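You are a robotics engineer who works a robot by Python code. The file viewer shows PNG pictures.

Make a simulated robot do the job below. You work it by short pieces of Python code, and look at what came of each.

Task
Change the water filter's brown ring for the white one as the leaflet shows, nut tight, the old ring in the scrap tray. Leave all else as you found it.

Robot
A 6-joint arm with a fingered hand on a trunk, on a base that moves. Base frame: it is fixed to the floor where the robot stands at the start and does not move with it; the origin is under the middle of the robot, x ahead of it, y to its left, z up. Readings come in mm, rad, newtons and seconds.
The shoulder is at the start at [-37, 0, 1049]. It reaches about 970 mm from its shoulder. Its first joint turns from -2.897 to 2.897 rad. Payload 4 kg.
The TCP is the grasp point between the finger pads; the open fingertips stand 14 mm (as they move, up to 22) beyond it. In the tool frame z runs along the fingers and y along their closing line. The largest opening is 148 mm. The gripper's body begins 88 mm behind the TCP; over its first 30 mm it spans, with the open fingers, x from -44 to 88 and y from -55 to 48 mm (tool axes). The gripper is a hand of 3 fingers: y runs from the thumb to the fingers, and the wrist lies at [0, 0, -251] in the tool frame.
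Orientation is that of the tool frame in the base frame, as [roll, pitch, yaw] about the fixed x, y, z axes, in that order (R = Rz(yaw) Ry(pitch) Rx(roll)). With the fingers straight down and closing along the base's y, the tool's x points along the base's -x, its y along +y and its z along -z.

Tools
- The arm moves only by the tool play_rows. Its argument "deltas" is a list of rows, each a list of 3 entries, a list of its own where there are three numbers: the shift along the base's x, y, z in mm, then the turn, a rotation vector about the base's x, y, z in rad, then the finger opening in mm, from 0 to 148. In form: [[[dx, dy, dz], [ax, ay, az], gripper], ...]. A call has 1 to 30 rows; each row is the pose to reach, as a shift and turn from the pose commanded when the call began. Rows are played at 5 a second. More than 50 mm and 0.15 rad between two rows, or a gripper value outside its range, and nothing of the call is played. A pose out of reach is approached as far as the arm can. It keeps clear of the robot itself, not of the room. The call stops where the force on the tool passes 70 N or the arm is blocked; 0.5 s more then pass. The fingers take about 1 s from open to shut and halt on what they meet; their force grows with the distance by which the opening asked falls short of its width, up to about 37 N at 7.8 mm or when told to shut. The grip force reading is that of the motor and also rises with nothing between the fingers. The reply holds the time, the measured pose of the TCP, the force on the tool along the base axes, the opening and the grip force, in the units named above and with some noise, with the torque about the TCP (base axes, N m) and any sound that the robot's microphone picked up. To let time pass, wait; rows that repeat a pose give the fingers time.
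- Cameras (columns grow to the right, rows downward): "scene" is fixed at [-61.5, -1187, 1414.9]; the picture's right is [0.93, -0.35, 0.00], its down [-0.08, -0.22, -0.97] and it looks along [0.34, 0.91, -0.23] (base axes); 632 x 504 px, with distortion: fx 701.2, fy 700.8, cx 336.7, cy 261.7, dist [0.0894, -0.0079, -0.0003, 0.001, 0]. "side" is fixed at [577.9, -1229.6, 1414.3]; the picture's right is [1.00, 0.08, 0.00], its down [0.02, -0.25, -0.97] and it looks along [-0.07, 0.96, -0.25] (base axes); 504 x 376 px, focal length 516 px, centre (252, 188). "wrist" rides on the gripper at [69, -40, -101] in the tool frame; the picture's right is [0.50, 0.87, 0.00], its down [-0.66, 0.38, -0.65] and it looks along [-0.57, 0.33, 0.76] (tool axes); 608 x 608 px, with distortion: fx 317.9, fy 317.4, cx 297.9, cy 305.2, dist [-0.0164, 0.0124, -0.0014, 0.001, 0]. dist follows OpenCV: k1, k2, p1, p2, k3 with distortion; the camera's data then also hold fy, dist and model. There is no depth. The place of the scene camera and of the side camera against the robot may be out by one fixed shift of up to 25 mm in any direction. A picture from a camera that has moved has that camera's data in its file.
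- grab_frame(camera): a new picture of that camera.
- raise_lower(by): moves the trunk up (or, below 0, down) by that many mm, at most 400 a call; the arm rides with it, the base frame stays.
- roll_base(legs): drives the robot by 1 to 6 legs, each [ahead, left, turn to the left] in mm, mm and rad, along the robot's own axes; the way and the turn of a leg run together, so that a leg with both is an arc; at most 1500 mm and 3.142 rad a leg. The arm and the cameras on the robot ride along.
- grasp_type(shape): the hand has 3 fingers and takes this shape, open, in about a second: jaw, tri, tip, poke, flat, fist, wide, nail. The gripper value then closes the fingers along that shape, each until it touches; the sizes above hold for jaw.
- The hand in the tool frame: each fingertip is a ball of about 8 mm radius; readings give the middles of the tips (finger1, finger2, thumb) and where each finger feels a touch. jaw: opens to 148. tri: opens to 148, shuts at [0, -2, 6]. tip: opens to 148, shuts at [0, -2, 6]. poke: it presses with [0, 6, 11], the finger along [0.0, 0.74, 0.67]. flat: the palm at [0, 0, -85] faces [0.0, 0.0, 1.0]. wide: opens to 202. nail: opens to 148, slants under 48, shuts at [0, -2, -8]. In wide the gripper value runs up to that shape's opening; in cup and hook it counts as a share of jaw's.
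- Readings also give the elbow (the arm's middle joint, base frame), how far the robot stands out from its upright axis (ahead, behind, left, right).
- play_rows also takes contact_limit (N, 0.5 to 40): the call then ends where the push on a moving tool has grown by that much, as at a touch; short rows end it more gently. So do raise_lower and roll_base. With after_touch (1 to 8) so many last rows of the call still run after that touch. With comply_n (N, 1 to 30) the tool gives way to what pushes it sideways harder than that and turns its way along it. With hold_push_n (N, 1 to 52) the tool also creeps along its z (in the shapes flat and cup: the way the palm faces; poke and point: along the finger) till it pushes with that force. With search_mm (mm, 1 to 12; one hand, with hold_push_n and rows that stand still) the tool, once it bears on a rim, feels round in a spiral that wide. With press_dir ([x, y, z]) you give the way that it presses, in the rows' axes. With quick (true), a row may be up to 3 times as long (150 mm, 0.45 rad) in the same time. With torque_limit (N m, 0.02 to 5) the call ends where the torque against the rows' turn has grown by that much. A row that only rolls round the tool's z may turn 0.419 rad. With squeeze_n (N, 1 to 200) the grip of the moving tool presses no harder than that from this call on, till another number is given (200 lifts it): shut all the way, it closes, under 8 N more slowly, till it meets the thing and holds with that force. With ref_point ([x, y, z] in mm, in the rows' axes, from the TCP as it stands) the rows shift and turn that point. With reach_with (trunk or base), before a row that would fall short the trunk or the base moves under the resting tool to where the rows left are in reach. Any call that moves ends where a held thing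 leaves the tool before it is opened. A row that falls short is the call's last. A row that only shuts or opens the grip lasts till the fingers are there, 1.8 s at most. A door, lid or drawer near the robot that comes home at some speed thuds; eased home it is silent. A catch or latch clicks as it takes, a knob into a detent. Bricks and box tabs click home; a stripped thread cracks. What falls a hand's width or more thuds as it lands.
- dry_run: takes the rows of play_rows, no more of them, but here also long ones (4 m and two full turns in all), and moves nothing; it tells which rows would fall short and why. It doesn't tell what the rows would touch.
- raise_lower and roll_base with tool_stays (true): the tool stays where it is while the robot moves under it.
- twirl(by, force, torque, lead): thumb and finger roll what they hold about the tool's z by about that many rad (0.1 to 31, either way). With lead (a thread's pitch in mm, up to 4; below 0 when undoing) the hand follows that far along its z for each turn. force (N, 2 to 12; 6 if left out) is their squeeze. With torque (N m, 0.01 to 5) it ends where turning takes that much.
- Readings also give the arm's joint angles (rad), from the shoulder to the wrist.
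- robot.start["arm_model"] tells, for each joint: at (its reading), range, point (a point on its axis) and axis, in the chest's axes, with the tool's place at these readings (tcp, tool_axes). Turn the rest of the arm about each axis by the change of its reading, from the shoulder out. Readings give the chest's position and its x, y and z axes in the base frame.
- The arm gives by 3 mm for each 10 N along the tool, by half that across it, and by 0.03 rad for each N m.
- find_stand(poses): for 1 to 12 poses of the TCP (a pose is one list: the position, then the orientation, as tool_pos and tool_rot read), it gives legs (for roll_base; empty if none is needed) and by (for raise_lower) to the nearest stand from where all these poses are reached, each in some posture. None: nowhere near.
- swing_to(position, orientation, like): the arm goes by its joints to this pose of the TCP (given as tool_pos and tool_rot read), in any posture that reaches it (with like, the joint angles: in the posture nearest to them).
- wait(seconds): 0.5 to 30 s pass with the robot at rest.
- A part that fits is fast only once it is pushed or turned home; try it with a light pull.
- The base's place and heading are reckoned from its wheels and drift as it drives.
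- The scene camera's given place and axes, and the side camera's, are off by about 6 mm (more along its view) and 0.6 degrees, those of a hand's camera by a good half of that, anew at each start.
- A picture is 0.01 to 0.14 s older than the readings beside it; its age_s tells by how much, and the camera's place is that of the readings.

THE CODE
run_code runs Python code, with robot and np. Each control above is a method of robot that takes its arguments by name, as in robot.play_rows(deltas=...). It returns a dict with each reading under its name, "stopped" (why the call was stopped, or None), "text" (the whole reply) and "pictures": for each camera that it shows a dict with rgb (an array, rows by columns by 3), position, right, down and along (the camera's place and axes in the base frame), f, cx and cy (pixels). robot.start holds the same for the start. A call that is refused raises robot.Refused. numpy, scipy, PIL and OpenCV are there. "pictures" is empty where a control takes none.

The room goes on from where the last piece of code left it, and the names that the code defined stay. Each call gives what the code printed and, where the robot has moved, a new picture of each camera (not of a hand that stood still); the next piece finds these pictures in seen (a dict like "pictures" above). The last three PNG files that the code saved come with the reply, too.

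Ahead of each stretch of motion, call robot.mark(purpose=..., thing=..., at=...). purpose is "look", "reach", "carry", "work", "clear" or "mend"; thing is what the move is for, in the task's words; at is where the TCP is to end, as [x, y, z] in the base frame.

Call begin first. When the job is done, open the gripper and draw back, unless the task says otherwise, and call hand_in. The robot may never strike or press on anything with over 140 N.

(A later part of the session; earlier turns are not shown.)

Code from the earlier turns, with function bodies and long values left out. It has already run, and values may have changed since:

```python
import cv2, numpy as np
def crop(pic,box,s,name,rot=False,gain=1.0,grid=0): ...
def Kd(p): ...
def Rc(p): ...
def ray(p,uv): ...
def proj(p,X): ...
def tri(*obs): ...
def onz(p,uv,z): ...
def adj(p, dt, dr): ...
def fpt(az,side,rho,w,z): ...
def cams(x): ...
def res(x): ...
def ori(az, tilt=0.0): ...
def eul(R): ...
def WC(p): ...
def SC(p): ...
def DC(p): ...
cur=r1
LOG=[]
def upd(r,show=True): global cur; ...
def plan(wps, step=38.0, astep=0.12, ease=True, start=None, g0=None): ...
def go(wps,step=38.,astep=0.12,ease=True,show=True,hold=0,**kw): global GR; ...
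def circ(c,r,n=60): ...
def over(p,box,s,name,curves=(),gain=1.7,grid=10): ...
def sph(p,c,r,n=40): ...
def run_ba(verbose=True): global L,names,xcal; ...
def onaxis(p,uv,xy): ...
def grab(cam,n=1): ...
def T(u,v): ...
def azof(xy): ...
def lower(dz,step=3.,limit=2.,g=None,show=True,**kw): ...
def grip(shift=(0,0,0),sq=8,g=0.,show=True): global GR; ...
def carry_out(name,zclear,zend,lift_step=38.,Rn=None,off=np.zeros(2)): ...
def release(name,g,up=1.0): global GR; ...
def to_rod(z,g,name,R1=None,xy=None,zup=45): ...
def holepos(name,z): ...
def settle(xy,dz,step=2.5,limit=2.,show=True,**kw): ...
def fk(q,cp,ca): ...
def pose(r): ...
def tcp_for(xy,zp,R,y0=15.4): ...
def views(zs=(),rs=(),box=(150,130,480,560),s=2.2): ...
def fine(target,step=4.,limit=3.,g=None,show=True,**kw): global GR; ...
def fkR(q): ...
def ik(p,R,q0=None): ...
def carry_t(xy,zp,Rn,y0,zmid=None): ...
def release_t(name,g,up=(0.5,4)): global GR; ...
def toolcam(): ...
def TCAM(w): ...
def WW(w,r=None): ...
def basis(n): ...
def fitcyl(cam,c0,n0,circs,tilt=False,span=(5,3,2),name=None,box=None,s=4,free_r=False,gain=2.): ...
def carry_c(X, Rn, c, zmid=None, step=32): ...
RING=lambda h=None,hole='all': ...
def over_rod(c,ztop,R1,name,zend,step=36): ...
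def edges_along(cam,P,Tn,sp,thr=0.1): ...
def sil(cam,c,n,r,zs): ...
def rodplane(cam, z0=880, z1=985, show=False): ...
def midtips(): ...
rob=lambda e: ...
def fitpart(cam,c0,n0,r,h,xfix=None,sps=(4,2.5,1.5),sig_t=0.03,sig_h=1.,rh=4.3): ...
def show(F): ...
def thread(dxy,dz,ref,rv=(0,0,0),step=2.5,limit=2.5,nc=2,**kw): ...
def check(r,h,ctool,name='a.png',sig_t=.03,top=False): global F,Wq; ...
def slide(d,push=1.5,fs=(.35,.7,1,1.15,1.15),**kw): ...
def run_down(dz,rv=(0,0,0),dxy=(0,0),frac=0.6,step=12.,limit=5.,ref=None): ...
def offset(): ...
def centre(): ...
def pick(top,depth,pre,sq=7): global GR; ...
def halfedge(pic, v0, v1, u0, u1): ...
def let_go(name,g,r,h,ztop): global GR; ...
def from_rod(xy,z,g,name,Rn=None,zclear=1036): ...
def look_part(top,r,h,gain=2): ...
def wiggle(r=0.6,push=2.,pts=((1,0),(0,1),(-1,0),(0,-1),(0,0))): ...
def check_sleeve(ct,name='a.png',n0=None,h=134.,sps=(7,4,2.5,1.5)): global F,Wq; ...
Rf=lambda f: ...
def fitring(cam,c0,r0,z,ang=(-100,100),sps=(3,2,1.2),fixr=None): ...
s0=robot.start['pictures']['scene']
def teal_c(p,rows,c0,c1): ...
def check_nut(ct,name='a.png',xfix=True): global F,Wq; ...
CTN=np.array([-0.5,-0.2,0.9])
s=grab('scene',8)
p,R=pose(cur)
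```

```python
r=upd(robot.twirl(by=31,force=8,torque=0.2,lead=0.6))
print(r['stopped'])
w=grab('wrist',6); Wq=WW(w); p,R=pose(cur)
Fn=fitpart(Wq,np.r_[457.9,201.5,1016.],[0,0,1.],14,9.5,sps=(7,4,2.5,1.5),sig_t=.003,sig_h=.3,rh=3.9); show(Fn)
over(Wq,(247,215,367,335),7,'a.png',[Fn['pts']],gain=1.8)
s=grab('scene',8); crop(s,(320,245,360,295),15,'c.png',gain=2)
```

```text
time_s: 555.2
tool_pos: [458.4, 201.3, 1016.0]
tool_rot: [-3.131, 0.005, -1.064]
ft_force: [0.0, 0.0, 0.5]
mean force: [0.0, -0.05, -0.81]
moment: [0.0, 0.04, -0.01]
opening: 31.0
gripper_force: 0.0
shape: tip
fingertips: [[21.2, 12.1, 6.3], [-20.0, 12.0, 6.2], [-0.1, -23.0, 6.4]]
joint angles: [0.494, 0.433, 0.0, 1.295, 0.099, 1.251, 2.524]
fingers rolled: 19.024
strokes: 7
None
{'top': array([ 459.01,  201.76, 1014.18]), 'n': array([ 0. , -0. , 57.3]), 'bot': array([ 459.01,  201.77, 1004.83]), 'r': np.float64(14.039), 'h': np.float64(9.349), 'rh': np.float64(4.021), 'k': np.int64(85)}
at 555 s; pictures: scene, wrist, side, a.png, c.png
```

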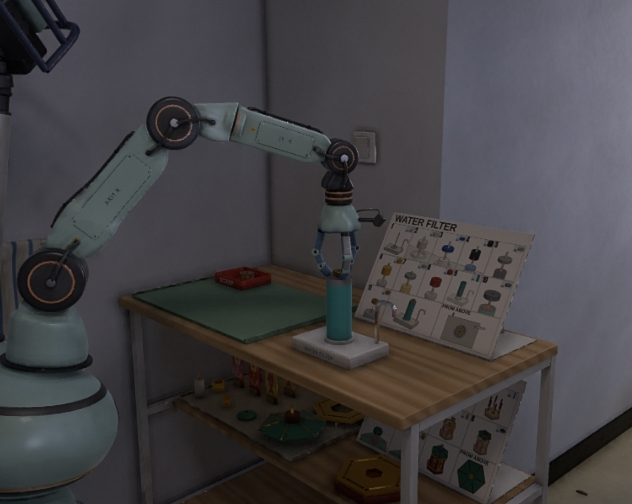

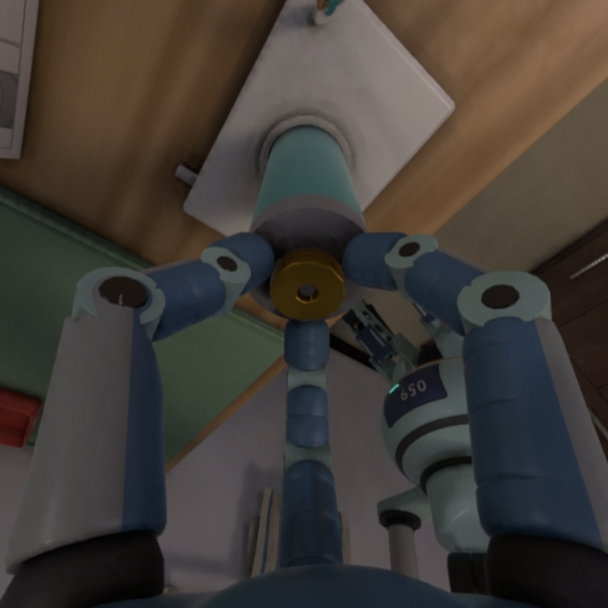

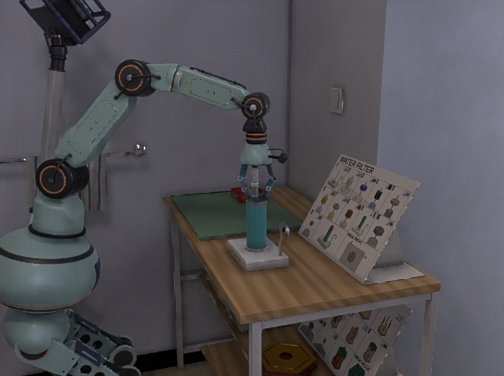

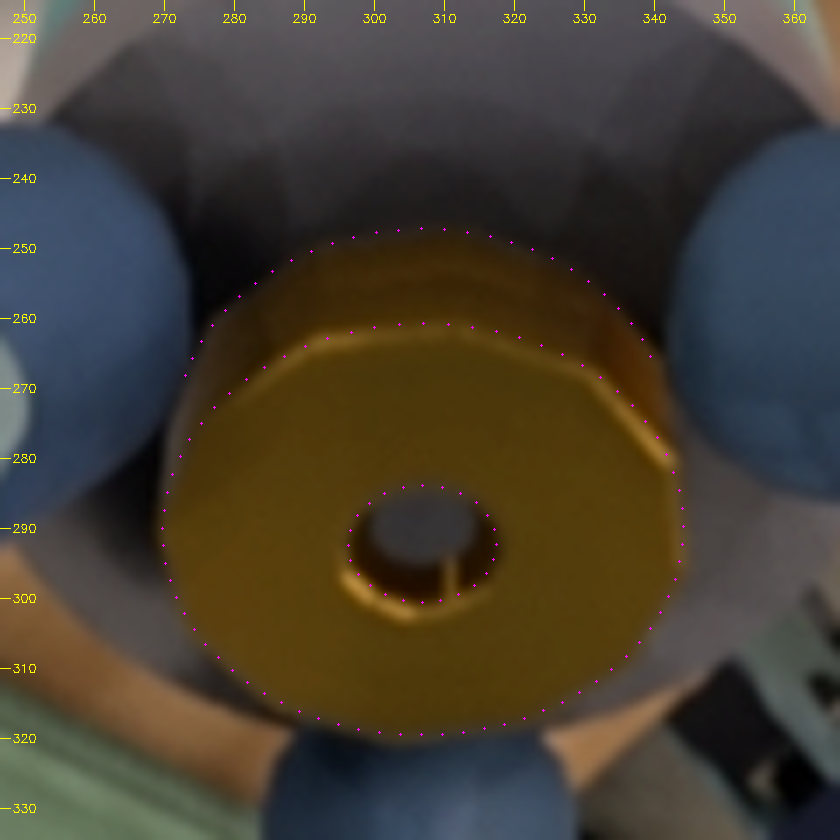

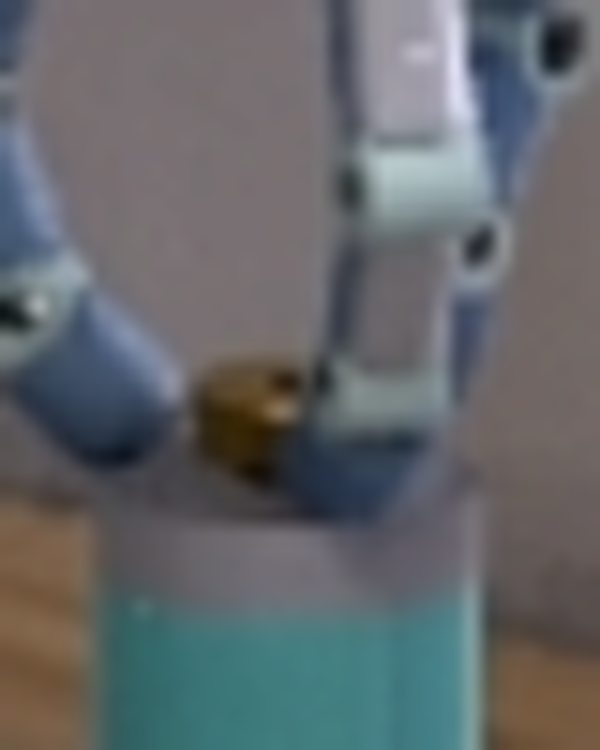

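```python
r=upd(robot.twirl(by=12,force=8,torque=0.2,lead=0.1))
print(r['stopped'])
w=grab('wrist',6); Wq=WW(w); p,R=pose(cur)
Fn=fitpart(Wq,np.r_[457.9,201.5,1014.],[0,0,1.],14,9.5,sps=(7,4,2.5,1.5),sig_t=.003,sig_h=.3,rh=3.9); show(Fn)
over(Wq,(247,215,367,335),7,'a.png',[Fn['pts']],gain=1.8)
s=grab('scene',8); crop(s,(320,245,360,295),15,'c.png',gain=2)
```

```text
time_s: 588.0
tool_pos: [458.0, 200.8, 1014.8]
tool_rot: [-3.132, -0.006, 0.12]
ft_force: [-0.2, 0.3, 0.1]
mean force: [-0.29, -0.44, 0.14]
moment: [-0.02, 0.03, -0.01]
opening: 32.3
gripper_force: 0.0
shape: tip
fingertips: [[21.2, 12.1, 6.3], [-20.0, 12.0, 6.2], [-0.1, -23.0, 6.4]]
joint angles: [0.496, 0.435, 0.0, 1.297, 0.103, 1.251, 1.337]
fingers rolled: 4.974
strokes: 4
stopped: the twist at the wrist rose to the torque asked for
the twist at the wrist rose to the torque asked for
{'top': array([ 458.32,  202.19, 1013.63]), 'n': array([ 0. ,  0. , 57.3]), 'bot': array([ 458.32,  202.19, 1004.03]), 'r': np.float64(13.984), 'h': np.float64(9.6), 'rh': np.float64(3.525), 'k': np.int64(77)}
at 588 s; pictures: scene, wrist, side, a.png, c.png
```

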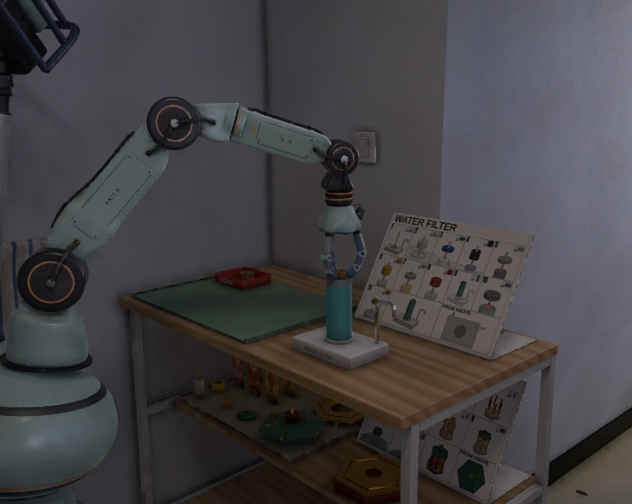

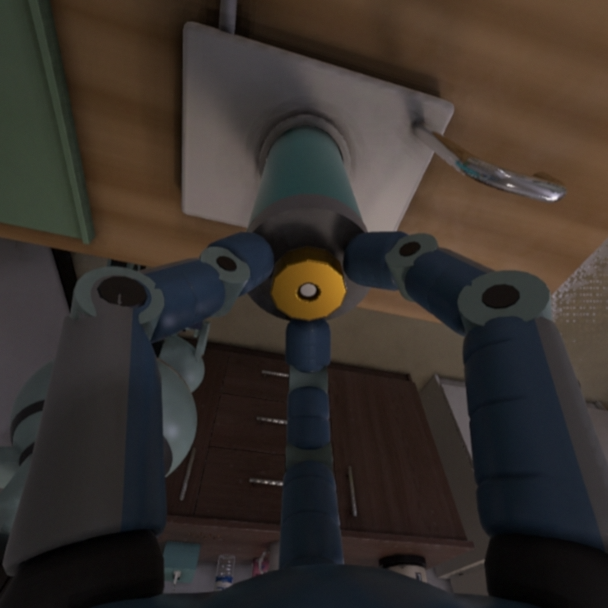

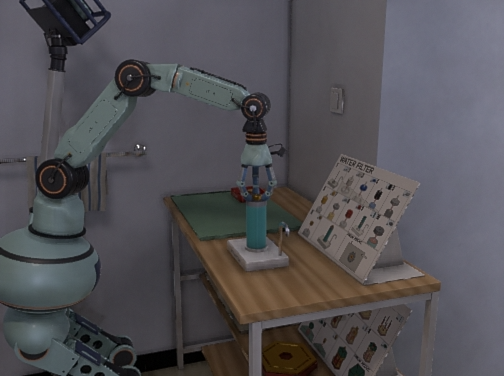

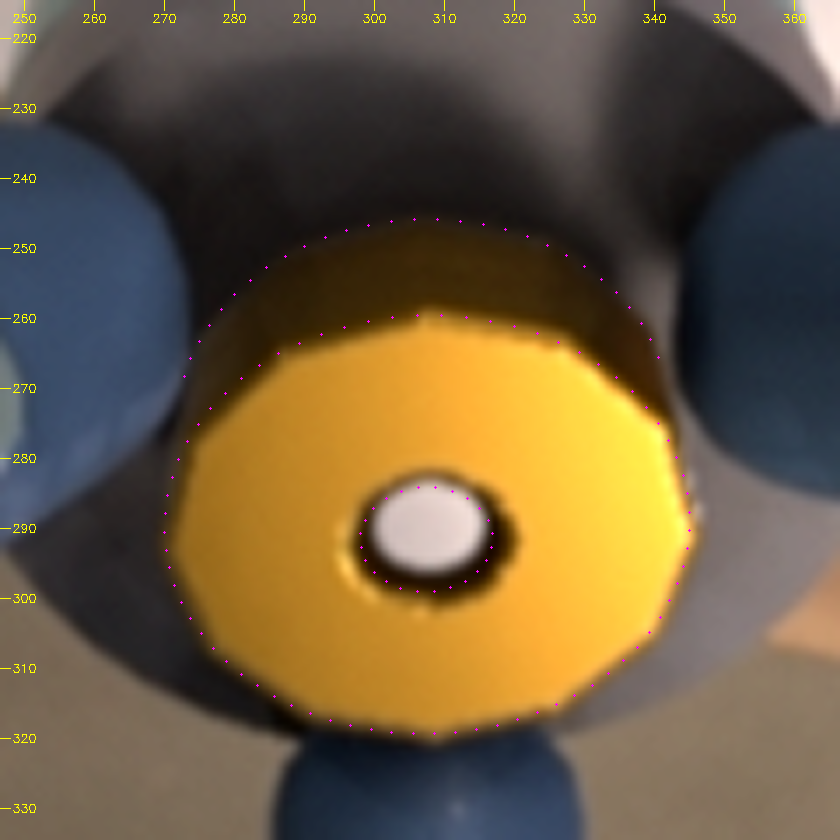

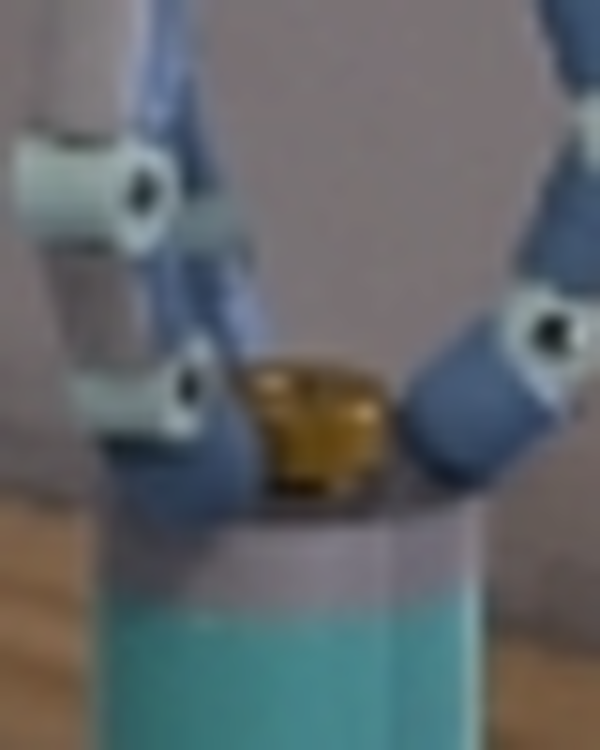

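```python
s=grab('scene',10); d=grab('side',10)
crop(s0,(280,255,400,375),7,'a.png',gain=1.8); crop(s,(280,255,400,375),7,'b.png',gain=1.8)
def shift(p,q,box):
    x0,y0,x1,y1=box; A=cv2.cvtColor(p['rgb'],cv2.COLOR_RGB2GRAY).astype(np.float32)[y0:y1,x0:x1]; B=cv2.cvtColor(q['rgb'],cv2.COLOR_RGB2GRAY).astype(np.float32)[y0:y1,x0:x1]
    M=np.eye(2,3,dtype=np.float32); c,M=cv2.findTransformECC(A,B,M,cv2.MOTION_TRANSLATION); return round(c,3),M[:,2]
for b in [(286,330,312,358),(345,345,395,372),(368,290,402,335)]: print(shift(s0,s,b))
# nut in the first close wrist picture (before undoing)
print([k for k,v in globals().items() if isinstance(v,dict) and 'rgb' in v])
```

```text
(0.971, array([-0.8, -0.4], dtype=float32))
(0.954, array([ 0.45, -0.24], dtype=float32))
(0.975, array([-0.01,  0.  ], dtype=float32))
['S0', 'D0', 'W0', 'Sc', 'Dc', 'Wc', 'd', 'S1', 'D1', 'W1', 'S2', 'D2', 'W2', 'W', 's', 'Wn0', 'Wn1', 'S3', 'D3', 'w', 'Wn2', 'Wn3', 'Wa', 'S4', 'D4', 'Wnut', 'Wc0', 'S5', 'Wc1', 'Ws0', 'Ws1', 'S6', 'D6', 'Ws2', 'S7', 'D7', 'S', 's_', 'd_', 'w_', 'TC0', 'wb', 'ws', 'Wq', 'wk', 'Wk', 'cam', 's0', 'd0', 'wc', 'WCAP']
at 588 s; pictures: a.png, b.png
```

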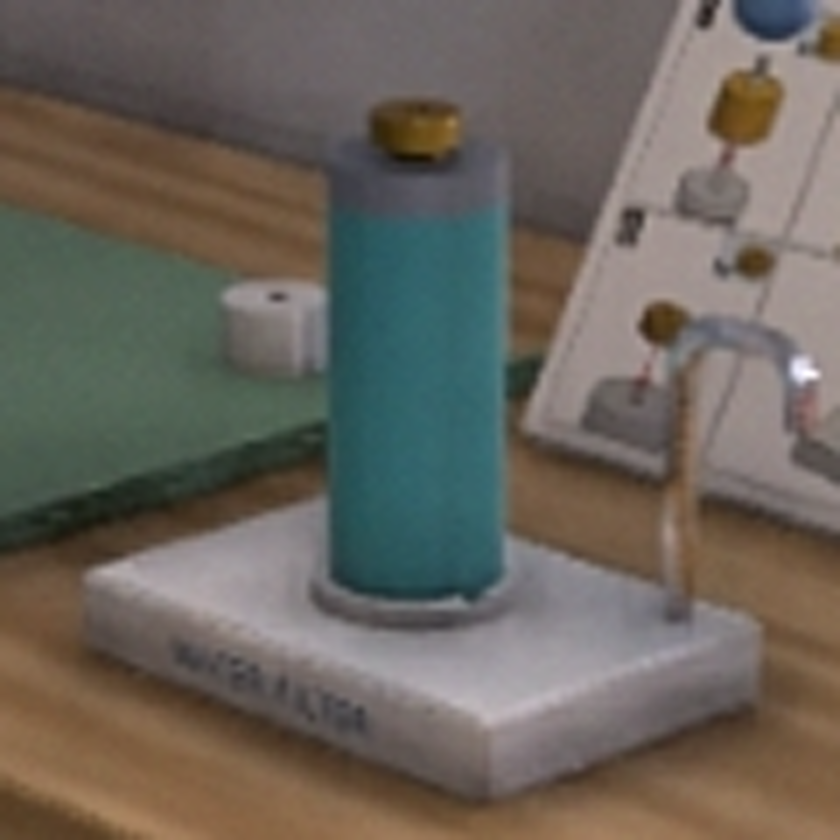

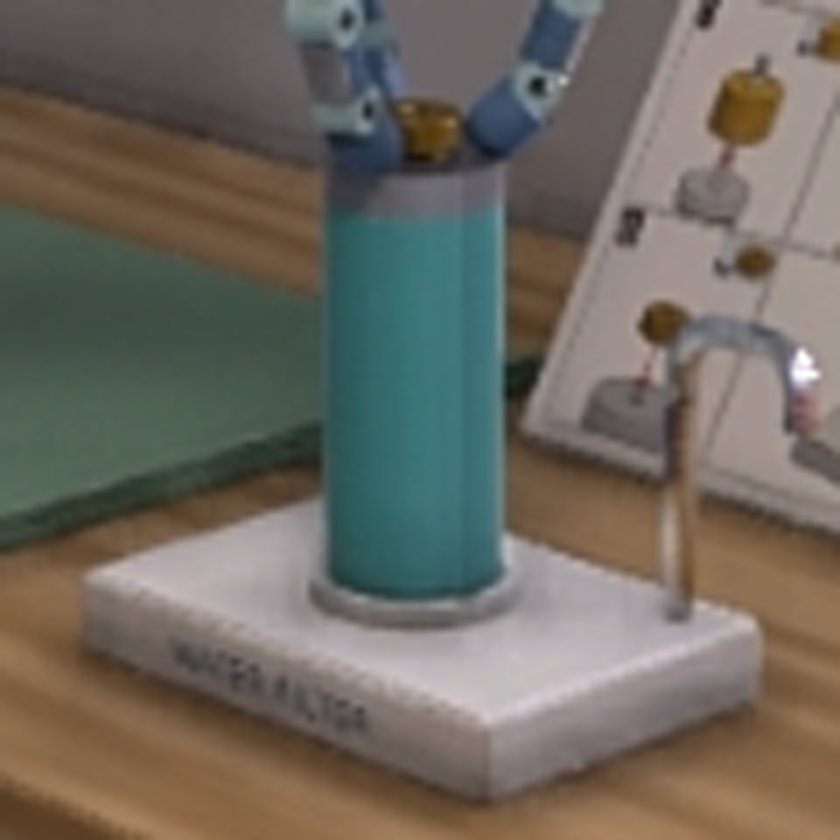

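```python
def nut_angle(cam,Fn):
    # phase of the 12 flats from the top outline
    t=np.linspace(0,2*np.pi,240,endpoint=False); rad=np.c_[np.cos(t),np.sin(t),0*t]; tn=np.c_[-np.sin(t),np.cos(t),0*t]
    P=Fn['top']+Fn['r']*rad; E,nr,ok=edges_along(cam,P,tn,2.5)
    uv=proj(cam,P); uv2=proj(cam,P+rad); dr=np.sum((E-uv)*nr,1)/np.sum((uv2-uv)*nr,1); ok=ok&(abs(dr)<.8)
    A=np.c_[np.cos(12*t),np.sin(12*t),np.ones(240),np.cos(t),np.sin(t),np.cos(2*t),np.sin(2*t)]; x=np.linalg.lstsq(A[ok],dr[ok],rcond=None)[0]
    return np.degrees(np.arctan2(x[1],x[0])/12),np.hypot(x[0],x[1]),ok.sum()
print('before',nut_angle(Wq,Fn)); A0=nut_angle(Wq,Fn)[0]
rows=[[[0,0.3,0.6],[0,0,0],0.]]+[[[0,0.3,0.6],[0,0,-0.045*(i+1)],0.] for i in range(14)]
GR=0.; r=upd(robot.play_rows(deltas=rows,squeeze_n=15,torque_limit=0.3))
w=grab('wrist',6); Wq=WW(w)
Fn=fitpart(Wq,Fn['top'],[0,0,1.],14,9.5,sps=(5,2.5,1.5),sig_t=.003,sig_h=.3,rh=3.9); show(Fn); print('after',nut_angle(Wq,Fn))
over(Wq,(247,215,367,335),7,'a.png',[Fn['pts']],gain=1.5)
```

```text
before (np.float64(9.320635840104886), np.float64(0.19651142890893483), np.int64(229))
time_s: 591.9
tool_pos: [457.1, 200.9, 1014.9]
tool_rot: [-3.127, -0.003, -0.219]
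ft_force: [-1.0, -0.2, 0.2]
moment: [0.0, -0.02, 0.29]
opening: 25.1
gripper_force: 15.0
shape: tip
fingertips: [[17.8, 8.9, 6.2], [-15.4, 9.2, 4.9], [-0.1, -19.2, 5.1]]
touch: [[14.0, 6.9, 5.7], [-10.5, 7.4, 4.6], [2.9, -13.4, 4.6]]
joint angles: [0.496, 0.431, 0.0, 1.304, 0.105, 1.246, 1.674]
joints allow a turn about the tool's z of: [1.222, -4.538]
stopped in row 10: the torque grew by the amount asked; the commanded pose is now the measured one
{'top': array([ 458.47,  201.28, 1014.15]), 'n': array([-0. , -0. , 57.3]), 'bot': array([ 458.47,  201.28, 1004.62]), 'r': np.float64(13.999), 'h': np.float64(9.53), 'rh': np.float64(3.697), 'k': np.int64(69)}
after (np.float64(-0.1944637885708969), np.float64(0.1172707431412022), np.int64(179))
at 592 s; pictures: scene, wrist, side, a.png
```

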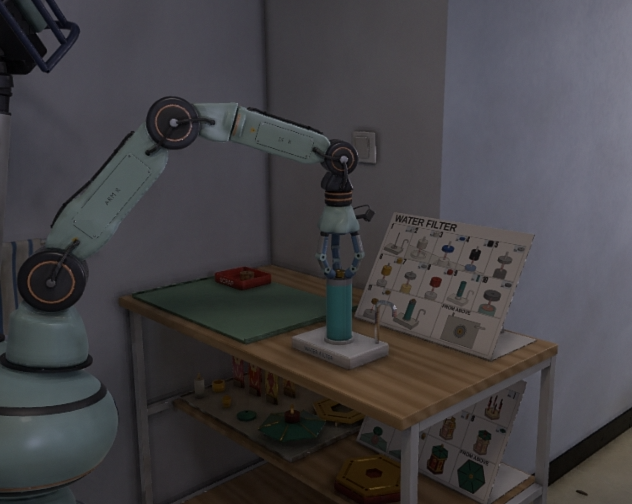

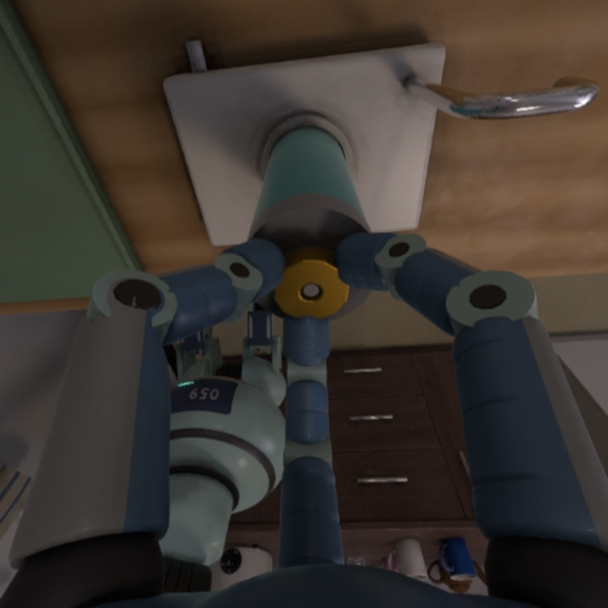

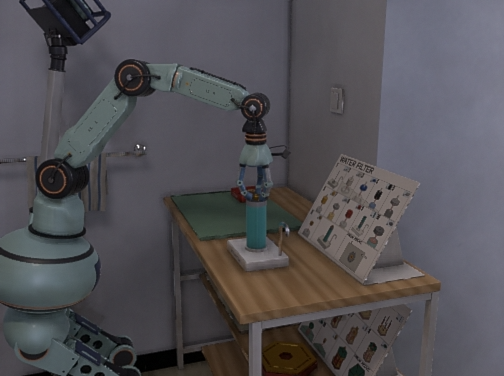

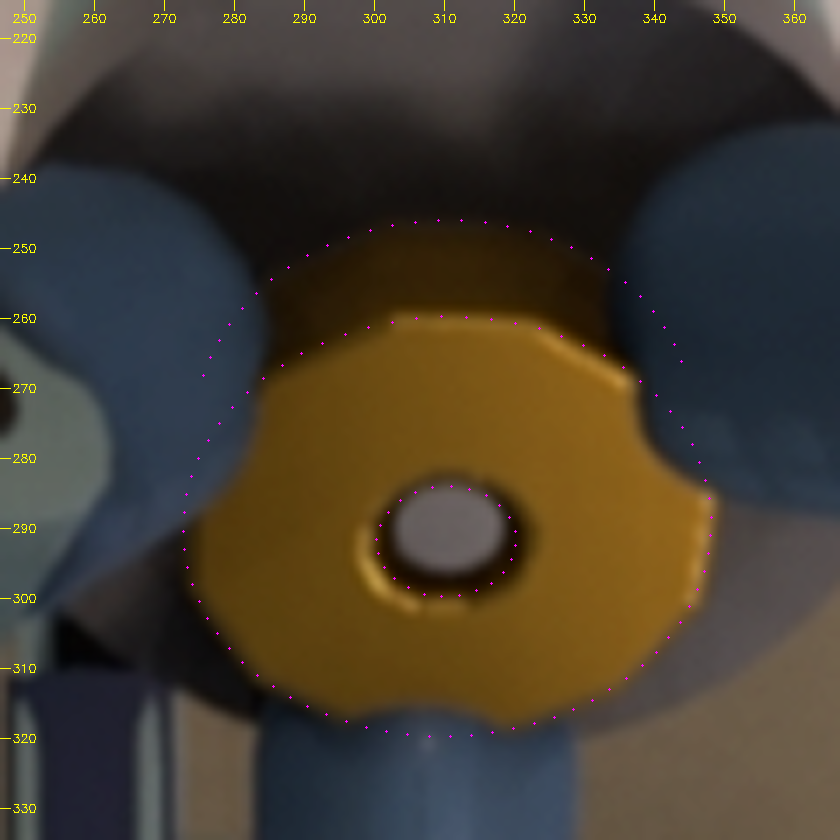

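```python
for nm in ['Wn0','Wn1','Wn2','Wn3','Wa']:
    c=globals()[nm]; print(nm,c['position'],c['right'],c['along'])
ims=[]
for nm in ['Wn0','Wn1']:
    c=globals()[nm]; cc=TCAM(c) if False else c
    m=proj(cc,np.r_[457.9,201.5,1014.])[0]; print(m)
    Fo=fitpart(cc,np.r_[457.9,201.5,1014.],[0,0,1.],14,9.5,sps=(10,7,4,2.5,1.5),sig_t=.003,sig_h=.3,rh=3.9); show(Fo); print(nut_angle(cc,Fo))
    m=proj(cc,Fo['top'])[0]; over(cc,(m[0]-60,m[1]-70,m[0]+60,m[1]+50),7,nm+'.png',[Fo['pts']],gain=1.5)
```

```text
Wn0 [ 420.4  269.9 1115.3] [ 0.87  0.5  -0.  ] [ 0.33 -0.57 -0.76]
Wn1 [ 416.9  269.3 1116.7] [0.86 0.51 0.  ] [ 0.34 -0.56 -0.75]
Wn2 [ 446.9  121.5 1119.2] [-0.99  0.16  0.  ] [ 0.1   0.65 -0.76]
Wn3 [ 447.3  123.7 1126.5] [-0.99  0.16  0.  ] [ 0.1   0.64 -0.76]
Wa [329.8 523.1 954.9] [ 0.56  0.83 -0.  ] [ 0.54 -0.37 -0.76]
[293.34 286.74]
{'top': array([ 457.45,  200.  , 1010.85]), 'n': array([ 0. , -0. , 57.3]), 'bot': array([ 457.45,  200.  , 1001.35]), 'r': np.float64(13.988), 'h': np.float64(9.503), 'rh': np.float64(4.14), 'k': np.int64(31)}
(np.float64(8.089144542094472), np.float64(0.0919439291284489), np.int64(101))
[298.44 286.22]
{'top': array([ 459.14,  206.7 , 1024.37]), 'n': array([-0. ,  0. , 57.3]), 'bot': array([ 459.14,  206.69, 1014.86]), 'r': np.float64(13.999), 'h': np.float64(9.509), 'rh': np.float64(3.861), 'k': np.int64(92)}
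(np.float64(-5.5511190304739335), np.float64(0.11306107561449129), np.int64(198))
at 592 s; pictures: Wn0.png, Wn1.png
```

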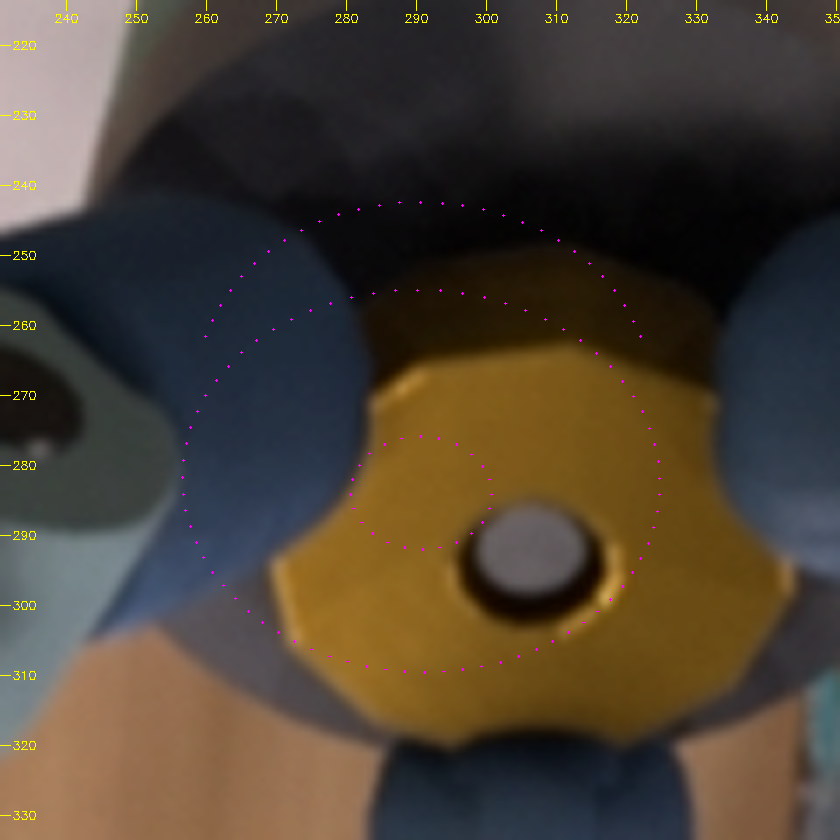

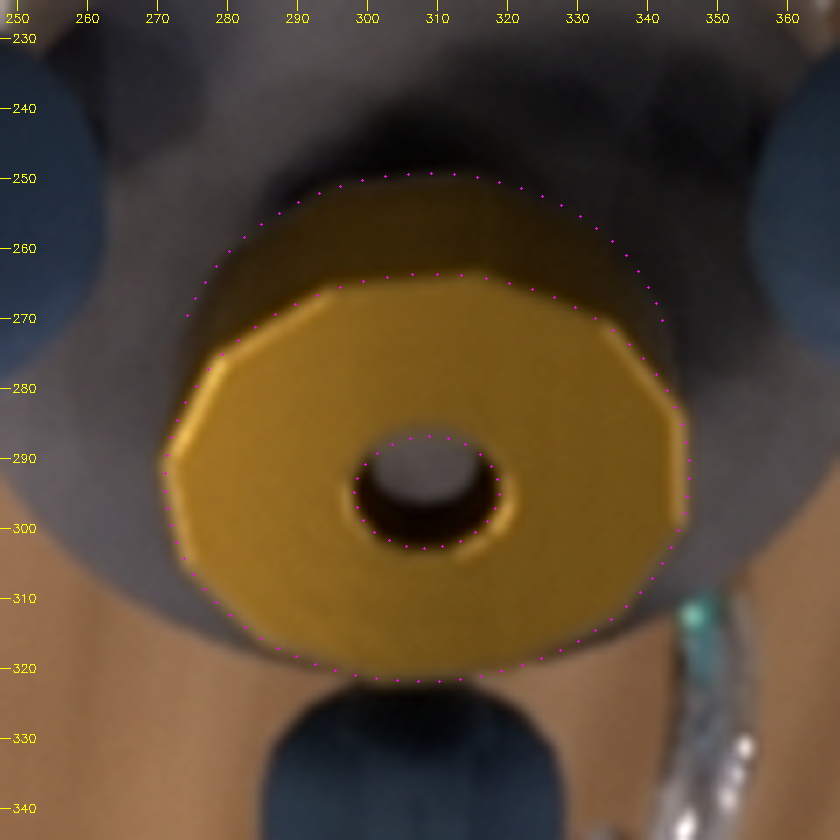

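```python
p,R=pose(cur); end=np.array([375.,215.,1130.])
robot.mark(purpose="clear",thing="nut",at=end.tolist())
upd(robot.play_rows(deltas=[[[0,0,0.5],[0,0,0],36.],[[0,0,3],[0,0,0],48.]],squeeze_n=200),False); GR=48.
w=grab('wrist',5); Wq=WW(w); crop(w,(230,180,390,340),5,'a.png',gain=1.5)
p,R=pose(cur)
go([(p+[0,0,35],R,60.),(p+[-20,3,85],R,85.),(end,R,100.)],step=30)
s=grab('scene',10); d=grab('side',10)
crop(s,(120,200,560,400),2.6,'b.png',gain=1.7,grid=50); crop(s0,(120,200,560,400),2.6,'c.png',gain=1.7,grid=50)
```

```text
time_s: 594.9
tool_pos: [373.7, 216.1, 1130.2]
tool_rot: [-3.126, -0.003, -0.226]
ft_force: [-0.3, -0.1, 0.1]
moment: [0.02, 0.02, 0.02]
opening: 97.9
gripper_force: 0.1
shape: tip
fingertips: [[50.0, 28.1, 6.1], [-50.3, 27.7, 6.5], [-0.4, -58.2, 6.0]]
joint angles: [0.501, 0.143, 0.0, 1.414, 0.101, 1.419, 1.693]
joints allow a turn about the tool's z of: [1.222, -4.712]
at 595 s; pictures: scene, wrist, side, a.png, b.png, c.png
```

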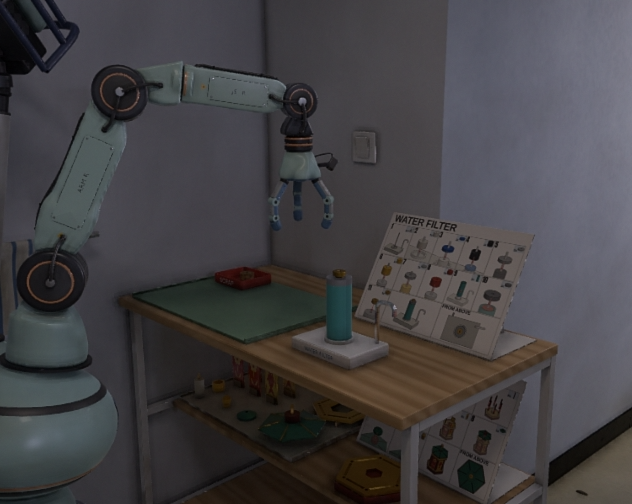

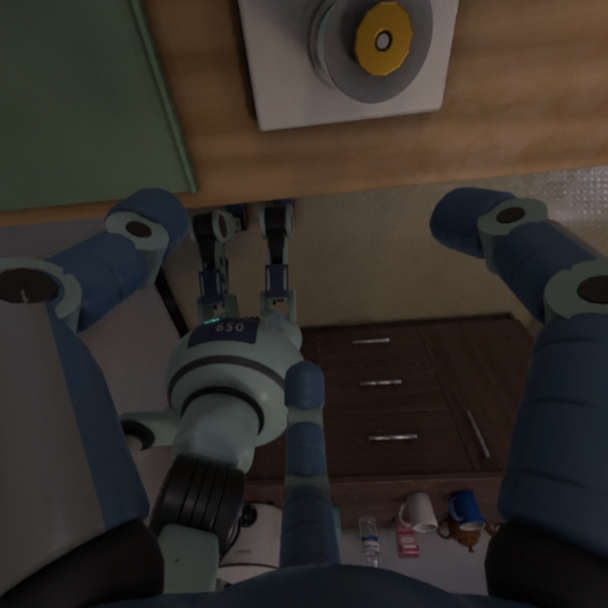

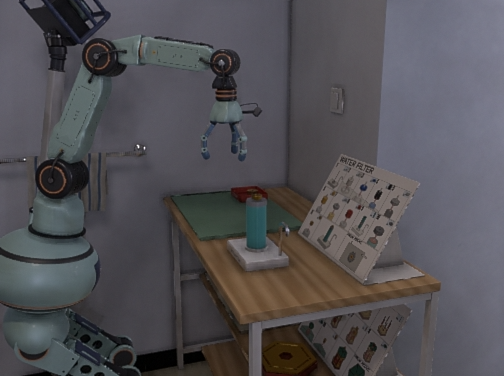

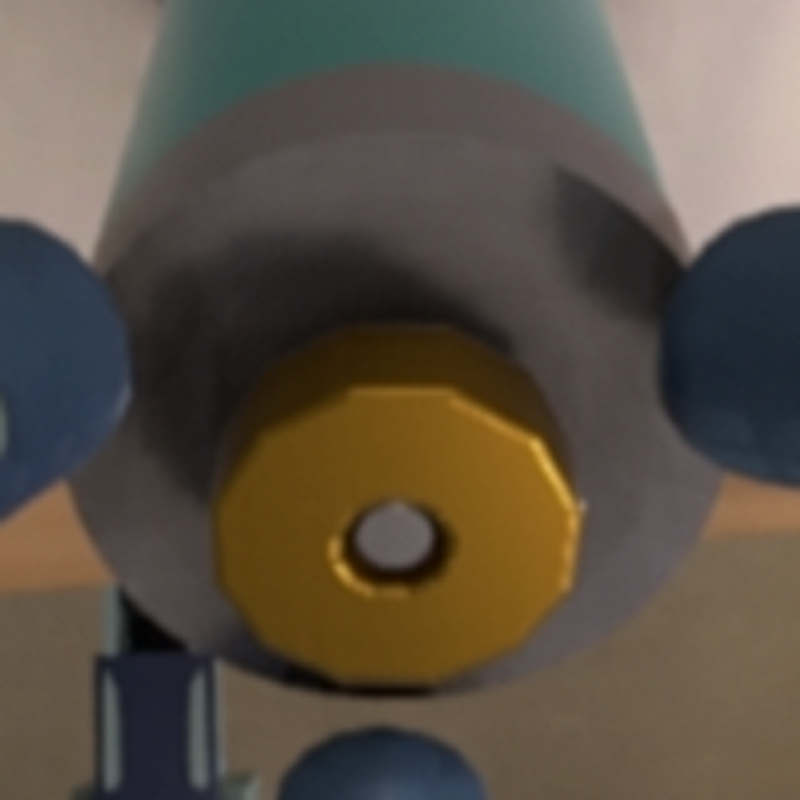

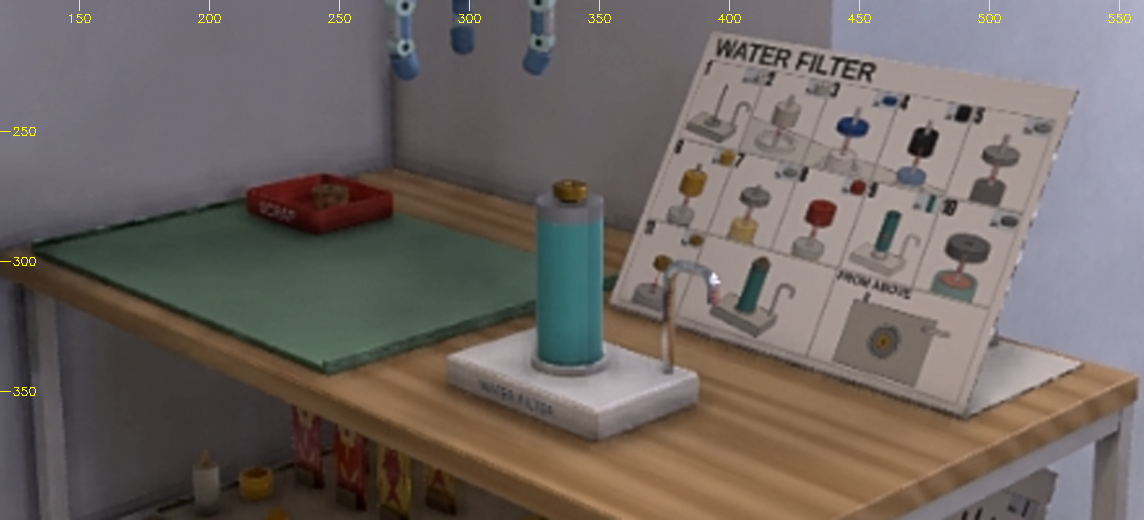

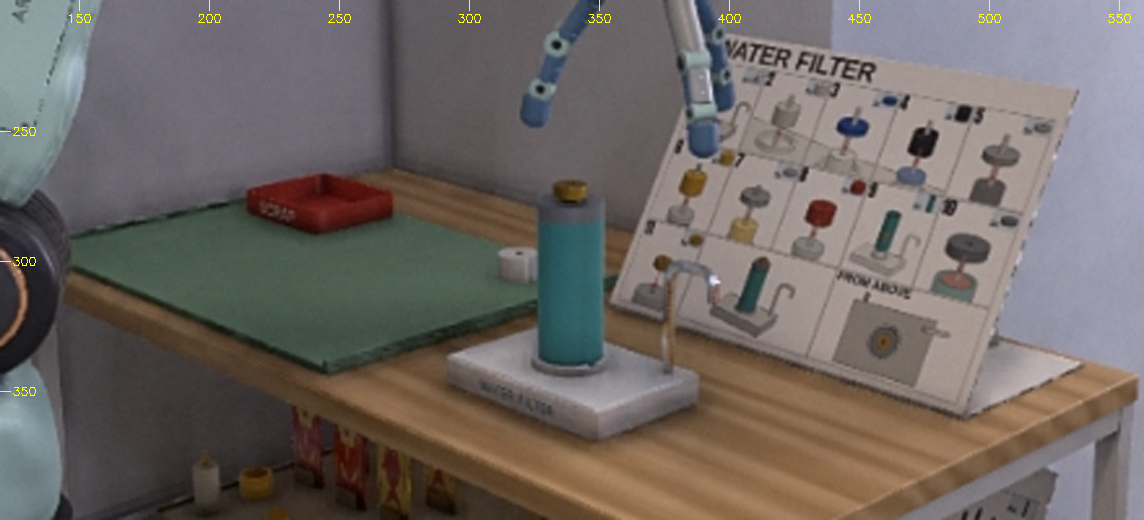

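Request:
hand_in()

```text
Handed in.
```

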